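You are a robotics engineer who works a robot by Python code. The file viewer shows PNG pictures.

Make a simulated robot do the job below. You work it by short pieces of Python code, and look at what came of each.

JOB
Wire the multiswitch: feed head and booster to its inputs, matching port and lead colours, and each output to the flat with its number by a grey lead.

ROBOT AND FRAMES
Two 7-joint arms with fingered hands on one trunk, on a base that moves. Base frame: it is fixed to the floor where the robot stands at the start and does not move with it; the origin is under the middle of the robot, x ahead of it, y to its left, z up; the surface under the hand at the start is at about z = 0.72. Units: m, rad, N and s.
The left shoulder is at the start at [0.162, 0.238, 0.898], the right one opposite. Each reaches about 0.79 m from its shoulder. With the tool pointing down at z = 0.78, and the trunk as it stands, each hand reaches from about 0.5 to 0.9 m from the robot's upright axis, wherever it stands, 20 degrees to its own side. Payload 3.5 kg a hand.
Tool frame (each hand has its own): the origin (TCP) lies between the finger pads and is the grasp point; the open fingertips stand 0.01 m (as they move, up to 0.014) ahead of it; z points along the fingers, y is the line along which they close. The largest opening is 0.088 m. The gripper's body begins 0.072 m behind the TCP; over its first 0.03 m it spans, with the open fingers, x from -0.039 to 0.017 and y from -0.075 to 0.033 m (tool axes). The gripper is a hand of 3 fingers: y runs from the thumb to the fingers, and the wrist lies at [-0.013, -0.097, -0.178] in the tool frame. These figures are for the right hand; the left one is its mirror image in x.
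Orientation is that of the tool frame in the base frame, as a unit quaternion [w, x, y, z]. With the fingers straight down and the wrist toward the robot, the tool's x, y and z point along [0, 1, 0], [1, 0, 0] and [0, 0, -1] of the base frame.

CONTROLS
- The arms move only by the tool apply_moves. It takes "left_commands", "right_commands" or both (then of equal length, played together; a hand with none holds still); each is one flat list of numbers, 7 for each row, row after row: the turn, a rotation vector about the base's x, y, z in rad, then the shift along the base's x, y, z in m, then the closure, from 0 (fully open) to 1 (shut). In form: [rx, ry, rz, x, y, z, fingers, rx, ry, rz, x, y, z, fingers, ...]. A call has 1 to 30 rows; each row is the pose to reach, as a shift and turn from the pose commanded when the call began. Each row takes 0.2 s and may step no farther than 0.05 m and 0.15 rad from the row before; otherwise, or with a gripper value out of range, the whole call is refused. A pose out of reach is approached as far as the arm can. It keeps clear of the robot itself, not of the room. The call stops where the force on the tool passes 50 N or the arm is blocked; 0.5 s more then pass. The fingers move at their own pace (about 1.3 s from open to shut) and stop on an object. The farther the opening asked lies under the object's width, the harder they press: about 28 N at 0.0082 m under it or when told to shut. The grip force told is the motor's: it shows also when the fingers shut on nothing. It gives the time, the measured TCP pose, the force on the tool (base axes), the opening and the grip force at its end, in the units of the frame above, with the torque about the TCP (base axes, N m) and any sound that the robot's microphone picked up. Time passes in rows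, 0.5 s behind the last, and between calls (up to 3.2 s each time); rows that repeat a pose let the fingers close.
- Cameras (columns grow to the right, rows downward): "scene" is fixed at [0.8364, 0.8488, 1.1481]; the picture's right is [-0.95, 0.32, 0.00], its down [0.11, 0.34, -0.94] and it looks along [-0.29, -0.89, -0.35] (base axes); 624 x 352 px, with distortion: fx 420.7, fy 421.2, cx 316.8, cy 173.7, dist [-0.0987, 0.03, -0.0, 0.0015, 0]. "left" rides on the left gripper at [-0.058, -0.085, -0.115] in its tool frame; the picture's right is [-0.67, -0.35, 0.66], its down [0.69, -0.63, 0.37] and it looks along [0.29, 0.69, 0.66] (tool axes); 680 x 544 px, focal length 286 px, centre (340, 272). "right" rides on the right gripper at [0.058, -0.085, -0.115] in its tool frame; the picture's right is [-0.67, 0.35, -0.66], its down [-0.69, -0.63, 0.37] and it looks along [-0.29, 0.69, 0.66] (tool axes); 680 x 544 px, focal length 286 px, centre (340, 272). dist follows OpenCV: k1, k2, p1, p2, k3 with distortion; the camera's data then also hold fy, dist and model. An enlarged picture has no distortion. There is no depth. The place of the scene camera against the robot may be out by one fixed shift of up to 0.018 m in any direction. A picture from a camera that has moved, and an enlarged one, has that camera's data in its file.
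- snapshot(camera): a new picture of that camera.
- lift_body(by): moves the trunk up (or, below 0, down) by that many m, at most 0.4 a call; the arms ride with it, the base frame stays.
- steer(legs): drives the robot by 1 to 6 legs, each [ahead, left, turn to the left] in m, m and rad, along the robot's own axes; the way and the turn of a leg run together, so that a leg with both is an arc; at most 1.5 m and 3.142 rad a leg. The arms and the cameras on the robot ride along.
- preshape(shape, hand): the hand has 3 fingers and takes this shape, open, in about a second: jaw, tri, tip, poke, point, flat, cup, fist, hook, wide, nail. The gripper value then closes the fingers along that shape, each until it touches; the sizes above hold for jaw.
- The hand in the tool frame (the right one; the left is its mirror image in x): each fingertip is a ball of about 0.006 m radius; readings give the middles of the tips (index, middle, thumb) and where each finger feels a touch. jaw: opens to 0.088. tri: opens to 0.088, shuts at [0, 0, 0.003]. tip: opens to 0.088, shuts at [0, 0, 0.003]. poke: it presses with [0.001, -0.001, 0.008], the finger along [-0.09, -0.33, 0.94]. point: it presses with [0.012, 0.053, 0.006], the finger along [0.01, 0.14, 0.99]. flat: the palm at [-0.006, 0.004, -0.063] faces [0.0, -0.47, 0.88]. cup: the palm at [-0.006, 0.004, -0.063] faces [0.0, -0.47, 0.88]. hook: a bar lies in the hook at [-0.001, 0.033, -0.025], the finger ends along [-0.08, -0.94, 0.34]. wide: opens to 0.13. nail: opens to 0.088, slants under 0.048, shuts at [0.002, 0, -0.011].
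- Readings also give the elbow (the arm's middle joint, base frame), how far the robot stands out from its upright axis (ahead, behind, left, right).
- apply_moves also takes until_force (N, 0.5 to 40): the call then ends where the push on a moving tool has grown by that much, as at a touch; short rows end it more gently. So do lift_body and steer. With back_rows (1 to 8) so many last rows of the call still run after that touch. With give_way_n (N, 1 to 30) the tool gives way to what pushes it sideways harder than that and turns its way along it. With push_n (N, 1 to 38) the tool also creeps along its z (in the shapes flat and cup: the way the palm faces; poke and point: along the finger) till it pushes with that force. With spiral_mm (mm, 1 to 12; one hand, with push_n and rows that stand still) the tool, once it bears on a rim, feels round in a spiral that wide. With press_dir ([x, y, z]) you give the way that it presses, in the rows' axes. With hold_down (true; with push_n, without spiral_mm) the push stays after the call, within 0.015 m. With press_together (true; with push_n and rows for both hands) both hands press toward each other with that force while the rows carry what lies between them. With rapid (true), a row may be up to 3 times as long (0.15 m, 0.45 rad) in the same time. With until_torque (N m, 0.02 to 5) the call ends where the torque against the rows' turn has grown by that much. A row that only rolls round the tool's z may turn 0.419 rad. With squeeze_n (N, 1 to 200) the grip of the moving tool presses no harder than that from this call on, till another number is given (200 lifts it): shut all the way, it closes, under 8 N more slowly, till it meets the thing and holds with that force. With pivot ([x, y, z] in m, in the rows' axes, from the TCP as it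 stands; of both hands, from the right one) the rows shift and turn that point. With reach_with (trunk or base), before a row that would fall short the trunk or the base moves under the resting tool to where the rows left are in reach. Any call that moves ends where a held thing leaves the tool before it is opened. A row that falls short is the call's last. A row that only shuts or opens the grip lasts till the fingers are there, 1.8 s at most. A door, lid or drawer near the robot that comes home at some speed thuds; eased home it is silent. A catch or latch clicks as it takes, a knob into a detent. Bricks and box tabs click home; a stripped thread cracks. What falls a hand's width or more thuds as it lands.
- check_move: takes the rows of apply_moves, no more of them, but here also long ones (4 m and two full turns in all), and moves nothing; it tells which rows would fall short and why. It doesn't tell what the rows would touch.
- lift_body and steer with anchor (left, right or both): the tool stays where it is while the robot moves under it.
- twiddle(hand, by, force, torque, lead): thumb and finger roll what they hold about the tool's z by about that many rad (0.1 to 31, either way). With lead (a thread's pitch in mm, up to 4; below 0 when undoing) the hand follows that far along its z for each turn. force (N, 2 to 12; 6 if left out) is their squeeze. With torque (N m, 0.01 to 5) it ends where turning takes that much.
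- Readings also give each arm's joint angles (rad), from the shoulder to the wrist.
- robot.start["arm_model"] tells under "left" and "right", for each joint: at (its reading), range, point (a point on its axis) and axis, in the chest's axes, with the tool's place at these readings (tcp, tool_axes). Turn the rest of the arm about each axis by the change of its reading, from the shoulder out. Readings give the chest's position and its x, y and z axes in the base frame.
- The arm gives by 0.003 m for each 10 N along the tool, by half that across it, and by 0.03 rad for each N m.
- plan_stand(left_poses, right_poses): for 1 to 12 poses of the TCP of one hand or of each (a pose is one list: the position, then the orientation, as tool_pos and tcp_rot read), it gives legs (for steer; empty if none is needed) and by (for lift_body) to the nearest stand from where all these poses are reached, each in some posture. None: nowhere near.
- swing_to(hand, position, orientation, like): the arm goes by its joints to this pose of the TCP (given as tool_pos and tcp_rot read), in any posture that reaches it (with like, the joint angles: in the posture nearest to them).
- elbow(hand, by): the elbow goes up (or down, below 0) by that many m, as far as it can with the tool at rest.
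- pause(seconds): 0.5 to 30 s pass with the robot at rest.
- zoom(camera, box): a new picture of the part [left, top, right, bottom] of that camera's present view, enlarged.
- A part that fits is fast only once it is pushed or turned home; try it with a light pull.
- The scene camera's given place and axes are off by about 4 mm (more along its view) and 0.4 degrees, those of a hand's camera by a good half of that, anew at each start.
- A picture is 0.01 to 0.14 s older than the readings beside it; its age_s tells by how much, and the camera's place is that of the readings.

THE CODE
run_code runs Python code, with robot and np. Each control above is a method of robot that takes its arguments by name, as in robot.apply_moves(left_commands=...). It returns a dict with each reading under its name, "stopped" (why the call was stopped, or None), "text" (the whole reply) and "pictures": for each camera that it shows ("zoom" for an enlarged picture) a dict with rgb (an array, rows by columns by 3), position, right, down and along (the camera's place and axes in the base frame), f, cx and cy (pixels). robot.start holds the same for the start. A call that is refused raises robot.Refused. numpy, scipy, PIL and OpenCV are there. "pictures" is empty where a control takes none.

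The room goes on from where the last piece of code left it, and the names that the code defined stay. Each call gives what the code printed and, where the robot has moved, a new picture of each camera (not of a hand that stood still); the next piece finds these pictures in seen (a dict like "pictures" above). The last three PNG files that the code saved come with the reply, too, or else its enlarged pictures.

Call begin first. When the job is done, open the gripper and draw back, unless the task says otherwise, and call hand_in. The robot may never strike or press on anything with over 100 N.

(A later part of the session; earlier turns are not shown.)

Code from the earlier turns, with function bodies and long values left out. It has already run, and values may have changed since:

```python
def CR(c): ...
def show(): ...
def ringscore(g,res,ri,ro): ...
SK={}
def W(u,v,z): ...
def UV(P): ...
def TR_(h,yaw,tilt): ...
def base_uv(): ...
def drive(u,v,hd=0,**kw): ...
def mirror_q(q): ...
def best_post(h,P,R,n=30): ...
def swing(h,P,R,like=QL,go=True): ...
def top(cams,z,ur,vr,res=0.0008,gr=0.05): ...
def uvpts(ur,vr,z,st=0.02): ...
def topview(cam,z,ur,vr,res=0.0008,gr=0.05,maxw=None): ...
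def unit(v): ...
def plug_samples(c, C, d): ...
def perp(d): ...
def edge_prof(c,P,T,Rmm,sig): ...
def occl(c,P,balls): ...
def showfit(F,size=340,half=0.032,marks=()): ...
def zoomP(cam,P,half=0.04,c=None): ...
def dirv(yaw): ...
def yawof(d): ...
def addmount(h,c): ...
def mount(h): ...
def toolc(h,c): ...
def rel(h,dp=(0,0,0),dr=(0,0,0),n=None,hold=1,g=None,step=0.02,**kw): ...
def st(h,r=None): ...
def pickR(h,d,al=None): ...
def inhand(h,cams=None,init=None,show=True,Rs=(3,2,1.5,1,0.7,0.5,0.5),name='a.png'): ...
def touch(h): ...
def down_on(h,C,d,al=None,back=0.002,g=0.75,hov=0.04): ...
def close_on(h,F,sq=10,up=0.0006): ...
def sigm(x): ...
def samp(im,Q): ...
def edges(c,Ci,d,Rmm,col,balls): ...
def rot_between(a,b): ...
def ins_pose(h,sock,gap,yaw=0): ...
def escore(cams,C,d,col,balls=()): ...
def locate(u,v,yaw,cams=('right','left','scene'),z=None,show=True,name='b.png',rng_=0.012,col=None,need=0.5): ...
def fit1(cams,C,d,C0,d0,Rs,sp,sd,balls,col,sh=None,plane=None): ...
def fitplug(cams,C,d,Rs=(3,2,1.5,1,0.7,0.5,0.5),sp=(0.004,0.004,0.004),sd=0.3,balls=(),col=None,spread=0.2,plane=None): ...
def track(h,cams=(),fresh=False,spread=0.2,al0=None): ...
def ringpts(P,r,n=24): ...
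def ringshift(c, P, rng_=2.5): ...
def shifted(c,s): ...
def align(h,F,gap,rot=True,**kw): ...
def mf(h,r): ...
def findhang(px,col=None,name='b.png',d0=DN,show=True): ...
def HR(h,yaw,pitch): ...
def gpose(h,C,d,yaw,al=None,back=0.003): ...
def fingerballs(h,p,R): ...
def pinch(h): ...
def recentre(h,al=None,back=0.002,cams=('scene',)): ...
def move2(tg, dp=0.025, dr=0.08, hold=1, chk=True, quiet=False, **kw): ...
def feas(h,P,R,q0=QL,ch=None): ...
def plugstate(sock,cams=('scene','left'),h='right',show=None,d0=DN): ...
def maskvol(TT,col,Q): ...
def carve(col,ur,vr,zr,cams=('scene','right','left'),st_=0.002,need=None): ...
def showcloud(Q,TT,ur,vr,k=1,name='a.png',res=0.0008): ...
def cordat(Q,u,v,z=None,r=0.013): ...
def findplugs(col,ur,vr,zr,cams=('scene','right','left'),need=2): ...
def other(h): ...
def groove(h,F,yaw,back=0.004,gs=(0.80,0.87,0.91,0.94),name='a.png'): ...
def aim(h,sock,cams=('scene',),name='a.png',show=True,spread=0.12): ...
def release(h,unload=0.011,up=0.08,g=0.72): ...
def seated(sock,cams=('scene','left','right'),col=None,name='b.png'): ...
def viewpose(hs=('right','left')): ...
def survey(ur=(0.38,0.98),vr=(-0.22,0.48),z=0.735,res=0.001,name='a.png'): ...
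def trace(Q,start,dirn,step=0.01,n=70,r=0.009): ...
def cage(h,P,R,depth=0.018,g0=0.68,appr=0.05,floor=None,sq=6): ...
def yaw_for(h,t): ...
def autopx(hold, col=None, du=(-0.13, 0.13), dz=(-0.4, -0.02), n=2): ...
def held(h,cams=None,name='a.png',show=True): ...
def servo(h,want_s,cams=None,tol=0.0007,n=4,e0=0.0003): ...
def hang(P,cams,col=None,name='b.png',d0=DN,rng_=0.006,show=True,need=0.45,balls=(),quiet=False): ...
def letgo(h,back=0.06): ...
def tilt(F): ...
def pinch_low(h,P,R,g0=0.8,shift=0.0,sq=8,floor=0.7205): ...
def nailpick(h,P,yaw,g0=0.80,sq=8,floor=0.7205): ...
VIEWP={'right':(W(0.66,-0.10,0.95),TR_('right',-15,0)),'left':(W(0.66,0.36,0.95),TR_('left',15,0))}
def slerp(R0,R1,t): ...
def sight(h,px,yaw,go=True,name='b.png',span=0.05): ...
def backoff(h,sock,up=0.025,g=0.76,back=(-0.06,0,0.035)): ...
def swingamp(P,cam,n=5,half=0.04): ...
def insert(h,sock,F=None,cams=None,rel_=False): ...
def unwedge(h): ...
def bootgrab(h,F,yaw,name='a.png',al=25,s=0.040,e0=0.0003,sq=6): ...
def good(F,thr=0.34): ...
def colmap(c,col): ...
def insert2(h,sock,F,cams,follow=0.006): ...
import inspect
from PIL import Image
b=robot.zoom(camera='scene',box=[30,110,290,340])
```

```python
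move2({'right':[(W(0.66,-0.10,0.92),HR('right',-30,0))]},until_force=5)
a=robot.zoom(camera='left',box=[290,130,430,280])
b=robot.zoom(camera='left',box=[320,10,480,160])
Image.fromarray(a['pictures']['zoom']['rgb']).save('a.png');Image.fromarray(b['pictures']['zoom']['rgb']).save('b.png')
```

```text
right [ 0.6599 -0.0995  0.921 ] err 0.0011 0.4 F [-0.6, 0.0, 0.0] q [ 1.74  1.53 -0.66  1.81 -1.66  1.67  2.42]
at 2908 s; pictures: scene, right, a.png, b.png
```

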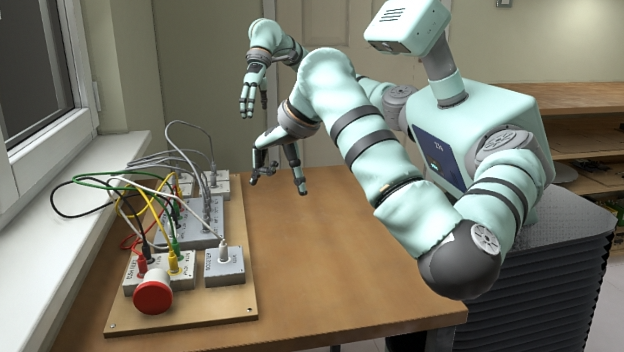

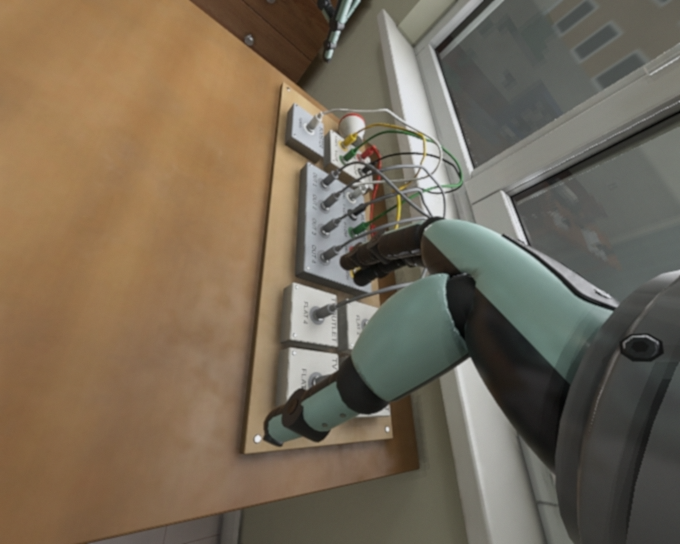

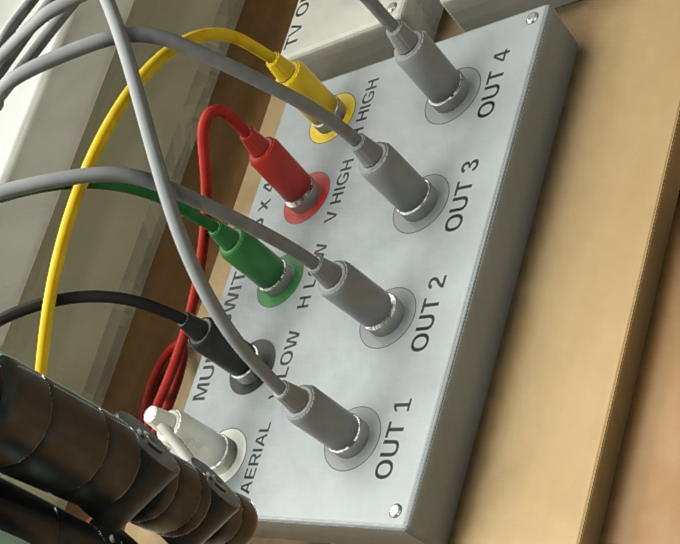

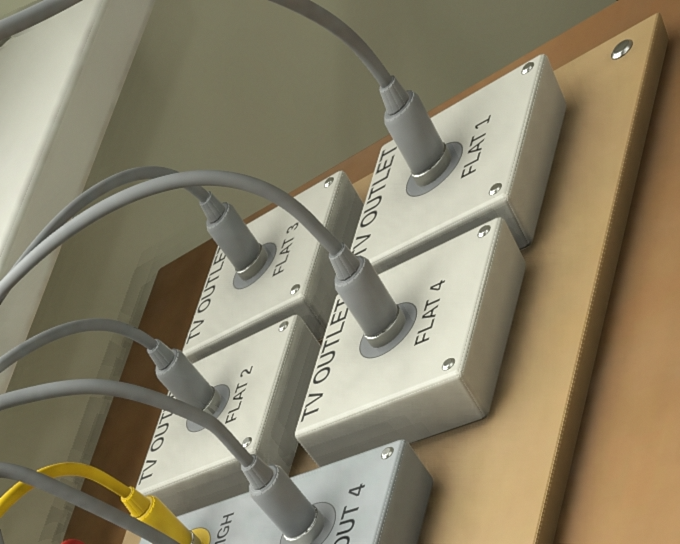

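```python
for s,c,cams in [('out1','greyd',('left','right')),('out2','greyd',('left','right')),('out3','greyd',('left','right')),('out4','greyd',('left','right')),('m_green','green',('left','right')),('m_red','red',('left','scene')),('m_black','black',('left','right')),('m_yellow','yellow',('left','scene')),('d_red','red',('scene','right')),('d_black','black',('scene','right')),('d_green','green',('scene','right')),('d_yellow','yellow',('scene','right'))]:
    try: seated(s,cams=cams,col=c,name='x.png')
    except Exception as e: print(s,'err',e)
move2({'left':[(W(0.68,0.42,0.90),HR('left',50,0))]},until_force=5)
a=robot.zoom(camera='left',box=[250,110,420,290])
b=robot.zoom(camera='scene',box=[115,225,215,300])
c=robot.zoom(camera='left',box=[230,0,470,220])
Image.fromarray(a['pictures']['zoom']['rgb']).save('a.png');Image.fromarray(b['pictures']['zoom']['rgb']).save('b.png');Image.fromarray(c['pictures']['zoom']['rgb']).save('c.png')
```

```text
hang [0.7856 0.1996 0.7726] lean [-0.6  0.6] [0.57 0.44]
out1 gap -1.6
hang [0.7859 0.1542 0.7728] lean [-0.7 -2.6] [0.59 0.62]
out2 gap -1.4
hang [0.7856 0.1078 0.7731] lean [-0.8 -0.1] [0.48 0.62]
out3 gap -1.1
hang [0.7852 0.0618 0.7733] lean [ 1.2 -0.6] [0.4  0.63]
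out4 gap -0.9
hang [0.8475 0.1307 0.7731] lean [0.7 0.3] [0.62 0.62]
m_green gap -1.1
hang [0.8483 0.0906 0.7729] lean [-0.1  5.4] [0.73 0.26]
m_red gap -1.2
hang [0.8476 0.1687 0.773 ] lean [ 1.4 -0.6] [0.48 0.63]
m_black gap -1.3
hang [0.8489 0.0538 0.7719] lean [ 4.5 -4.8] [0.47 0.31]
m_yellow gap -2.2
hang [0.882  0.3282 0.7738] lean [ 0.2 -0.3] [0.7  0.48]
d_red gap -0.4
hang [0.8811 0.2886 0.7732] lean [ 0.1 -7.5] [0.58 0.43]
d_black gap -0.9
hang [0.8337 0.2884 0.7734] lean [0.6 2.4] [0.38 0.66]
d_green gap -0.8
hang [0.8341 0.328  0.774 ] lean [-1.   1.9] [0.79 0.67]
d_yellow gap -0.2
left [0.6808 0.4197 0.8991] err 0.0012 0.4 F [0.9, 0.2, -0.1] q [ 1.34  1.38 -0.14  1.8  -2.12  1.93  2.54]
at 2930 s; pictures: scene, left, a.png, b.png, c.png
```

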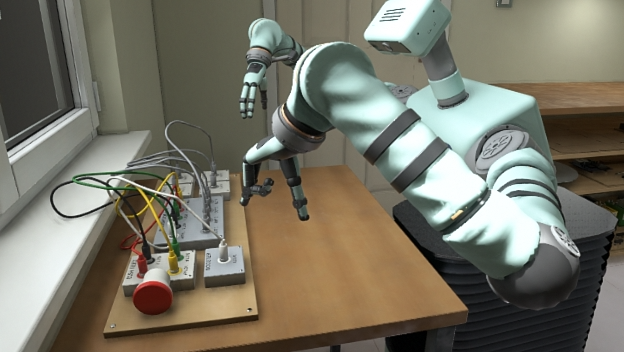

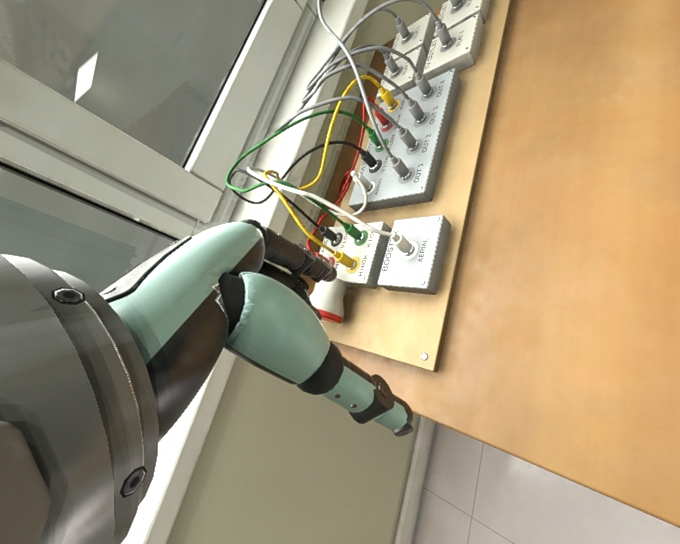

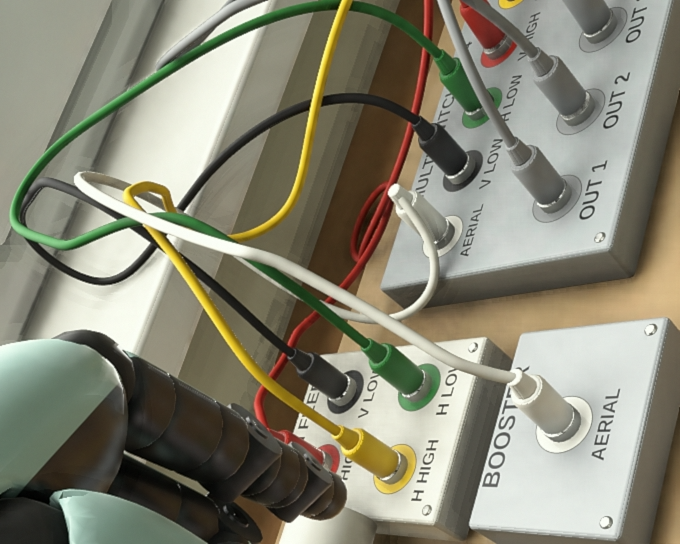

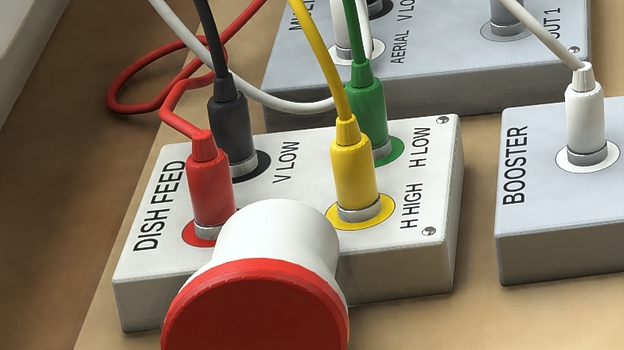

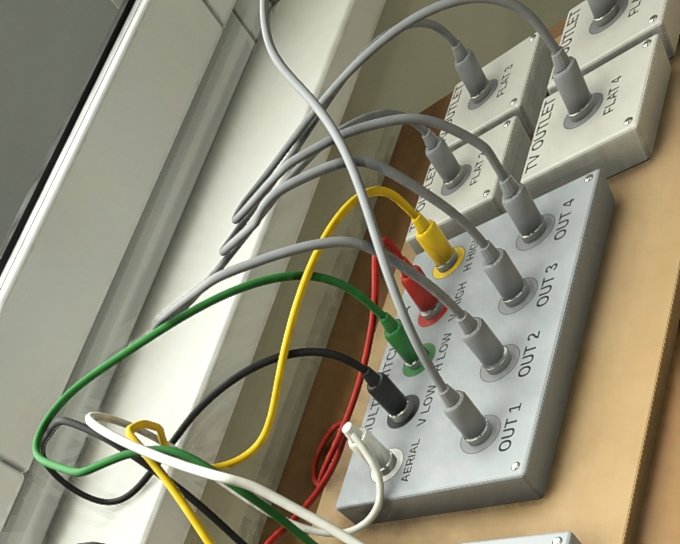

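```python
seated('m_white',cams=('left','scene'),col='white',name='a.png')
move2({'left':[(W(0.68,0.36,1.02),HR('left',30,0)),(W(0.85,0.17,1.03),HR('left',10,-5))]},until_force=5)
c=robot.zoom(camera='left',box=[200,60,520,330])
Image.fromarray(c['pictures']['zoom']['rgb']).save('c.png')
```

```text
hang [0.8485 0.2079 0.7734] lean [ 0.6 -1.5] [0.4  0.57]
m_white gap -0.8
left hand would fall short: row 14, 15, 16, 17 (row 14: the arm is stretched; short by 0.015 m and 0.017 rad; no clear posture reaches the last pose from here; it does with the base 0.2 m ahead and 0.0 to the left; with reach_with the robot looks for a place from which the rows are in reach)
left fingertips at the last pose, as now bent (base frame): [[0.866, 0.032, 1.023], [0.871, 0.077, 1.07], [0.86, 0.127, 1.033]]
Traceback (most recent call last):
  File "code255", line 2, in <module>
    move2({'left':[(W(0.68,0.36,1.02),HR('left',30,0)),(W(0.85,0.17,1.03),HR('left',10,-5))]},until_force=5)
    ~~~~~^^^^^^^^^^^^^^^^^^^^^^^^^^^^^^^^^^^^^^^^^^^^^^^^^^^^^^^^^^^^^^^^^^^^^^^^^^^^^^^^^^^^^^^^^^^^^^^^^^^
  File "code52", line 15, in move2
    if not t.startswith('every'): print(t); raise RuntimeError('unreachable')
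                                            ^^^^^^^^^^^^^^^^^^^^^^^^^^^^^^^^^
RuntimeError: unreachable
at 2933 s; pictures: scene, a.png
```

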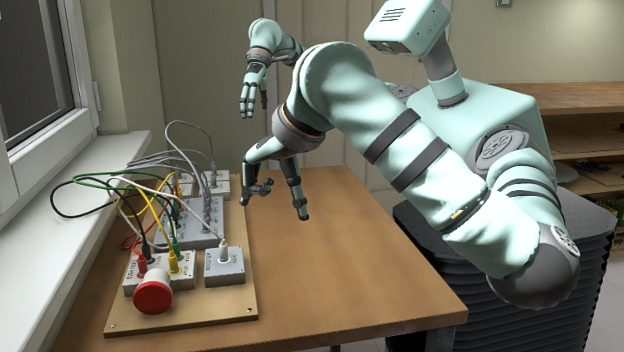

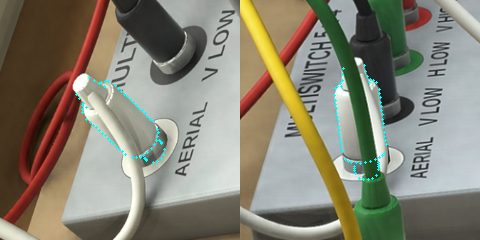

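```python
move2({'left':[(W(0.68,0.36,1.02),HR('left',30,0)),(W(0.80,0.17,1.03),HR('left',25,5))]},until_force=5)
c=robot.zoom(camera='left',box=[180,60,500,330])
Image.fromarray(c['pictures']['zoom']['rgb']).save('c.png')
```

```text
left [0.8003 0.17   1.0305] err 0.0006 0.4 F [0.9, 0.1, 0.1] q [ 2.31  0.62 -0.69  0.68 -2.2   1.94  2.05]
at 2951 s; pictures: scene, left, c.png
```

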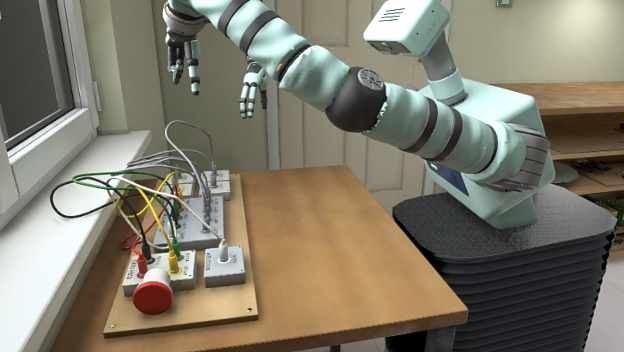

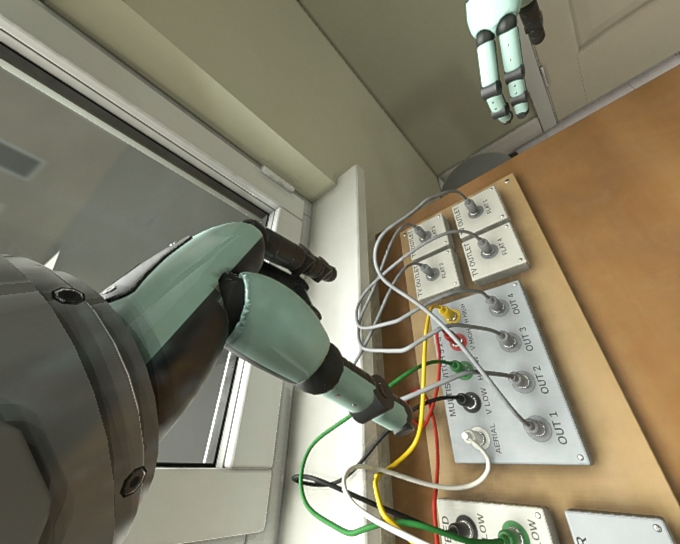

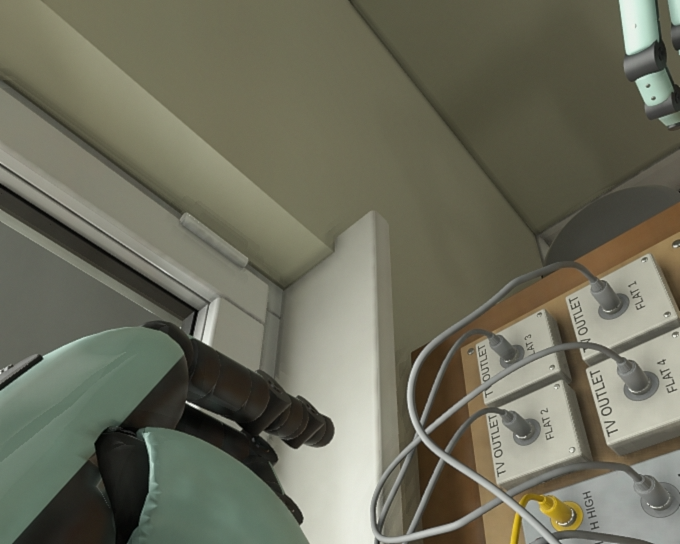

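```python
c=robot.zoom(camera='left',box=[320,175,590,455])
Image.fromarray(c['pictures']['zoom']['rgb']).save('c.png')
c=robot.zoom(camera='left',box=[330,255,480,410])
Image.fromarray(c['pictures']['zoom']['rgb']).save('b.png')
```

```text
at 2953 s; pictures: c.png, b.png
```

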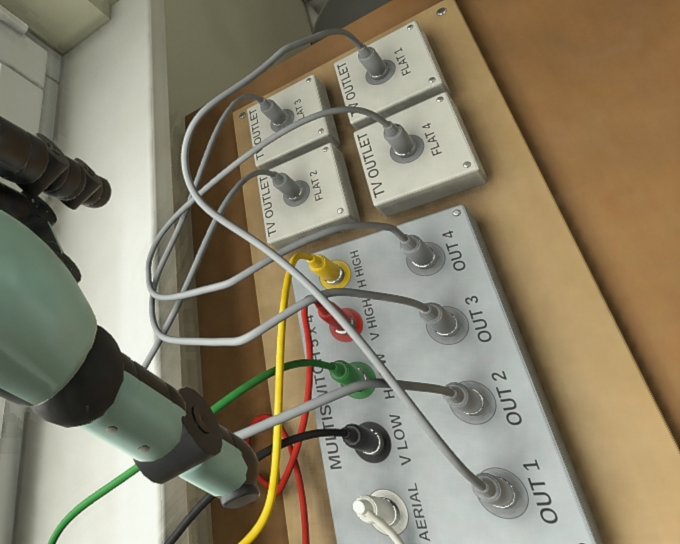

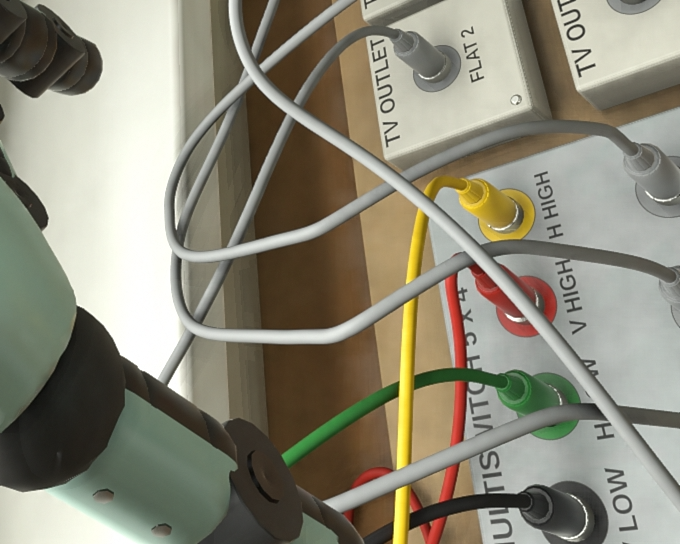

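```python
move2({'left':[(W(0.68,0.33,1.02),HR('left',15,0))]},until_force=5)
viewpose()
move2({'left':[(W(0.60,0.36,0.95),VIEWP['left'][1])],'right':[(W(0.60,-0.12,0.95),VIEWP['right'][1])]},until_force=5)
r=robot.pause(seconds=10); print(r['text'][:900])
b=robot.zoom(camera='scene',box=[30,110,290,340])
Image.fromarray(b['pictures']['zoom']['rgb']).save('b.png')
```

```text
left [0.6779 0.3305 1.0186] err 0.0026 0.5 F [0.1, 0.3, 0.2] q [ 1.99  1.16 -0.53  1.39 -2.02  2.27  1.95]
left [0.6013 0.3606 0.9493] err 0.0016 0.2 F [0.1, 0.2, 0.5] q [ 1.54  1.33 -0.18  1.86 -1.87  2.14  2.16]
right [ 0.5982 -0.1211  0.9492] err 0.0023 0.4 F [0.2, -0.3, -0.8] q [ 1.72  1.66 -0.59  1.85 -1.44  1.8   2.1 ]
clock: 2978.6
left_tool_pos: [0.637, 0.2935, 0.9493]
left_tcp_rot: [-0.001, 0.997, 0.078, 0.0]
left_wrist_force: [-0.1, -0.9, -0.5]
left_mean force: [0.02, 0.01, 0.06]
left_wrist_torque: [0.0, -0.03, -0.02]
left_gripper_width: 0.0839
left_finger_force: 0.0
left_shape: nail
left_fingertips: [[-0.0007, 0.0465, 0.0035], [0.0071, -0.0032, -0.0402], [0.0002, -0.0498, 0.0012]]
left_joint angles: [1.541, 1.332, -0.176, 1.854, -1.866, 2.145, 2.161]
left_elbow: [0.5106, 0.5519, 0.9259]
right_tool_pos: [0.5819, -0.1849, 0.9492]
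right_tcp_rot: [0.0, 0.183, 0.983, -0.003]
right_wrist_force: [-0.4, 0.0, 0.5]
right_mean force: [0.01, 0.03, -0.03]
right_wrist_torque: [-0.01, 0.02, -0.01]
right_gripper_width: 0.079
right_finger_force: 0.1
right_shape: tri
right_fingertips: [[0.0063, 0.0503, 0.0022], [-0.0066, 0.0498, 0.0031], [0.0001, -0.0498, 0.0013]]
right_joint angles: [1.716, 1.663, -0.588, 1.845, -
at 2979 s; pictures: scene, right, left, b.png
```

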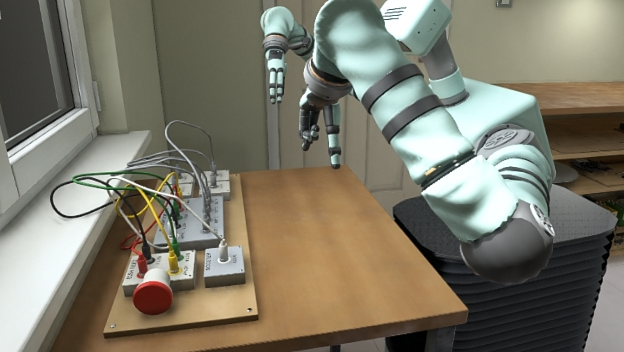

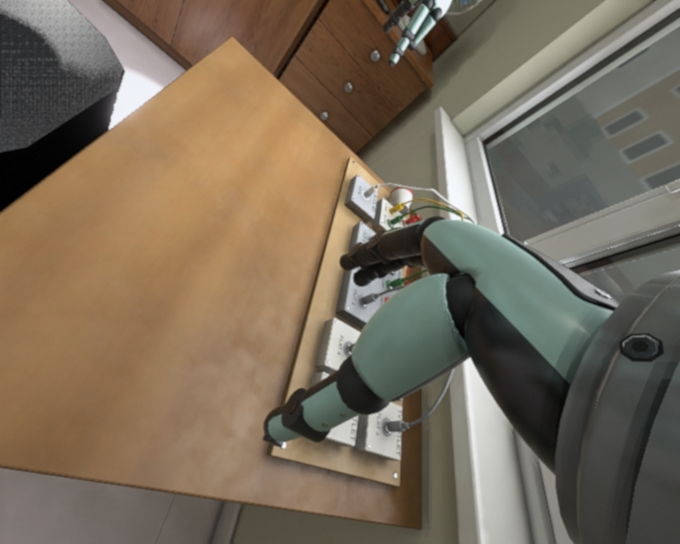

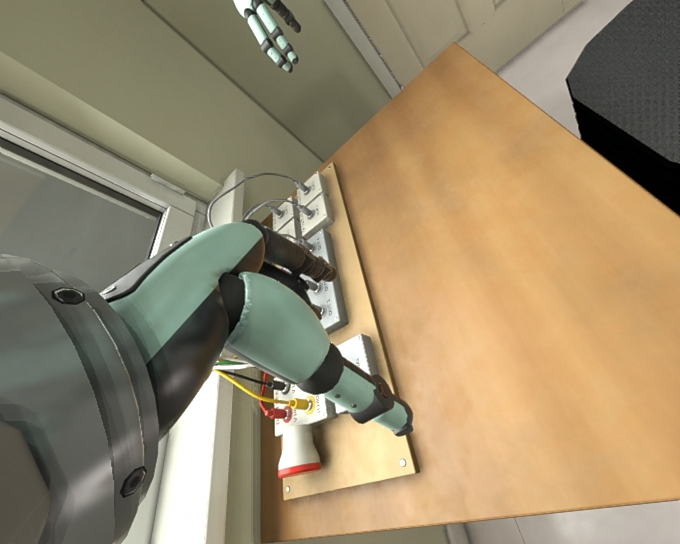

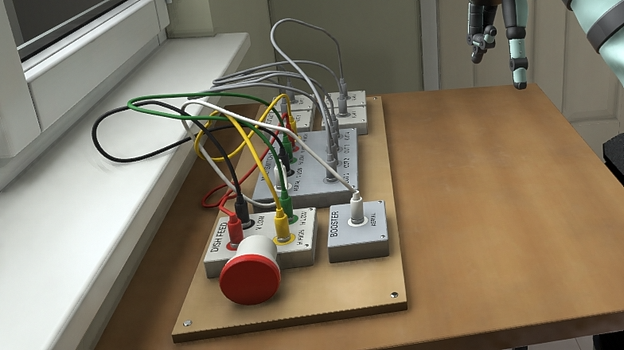

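Request:
hand_in()

```text
Handed in.
```

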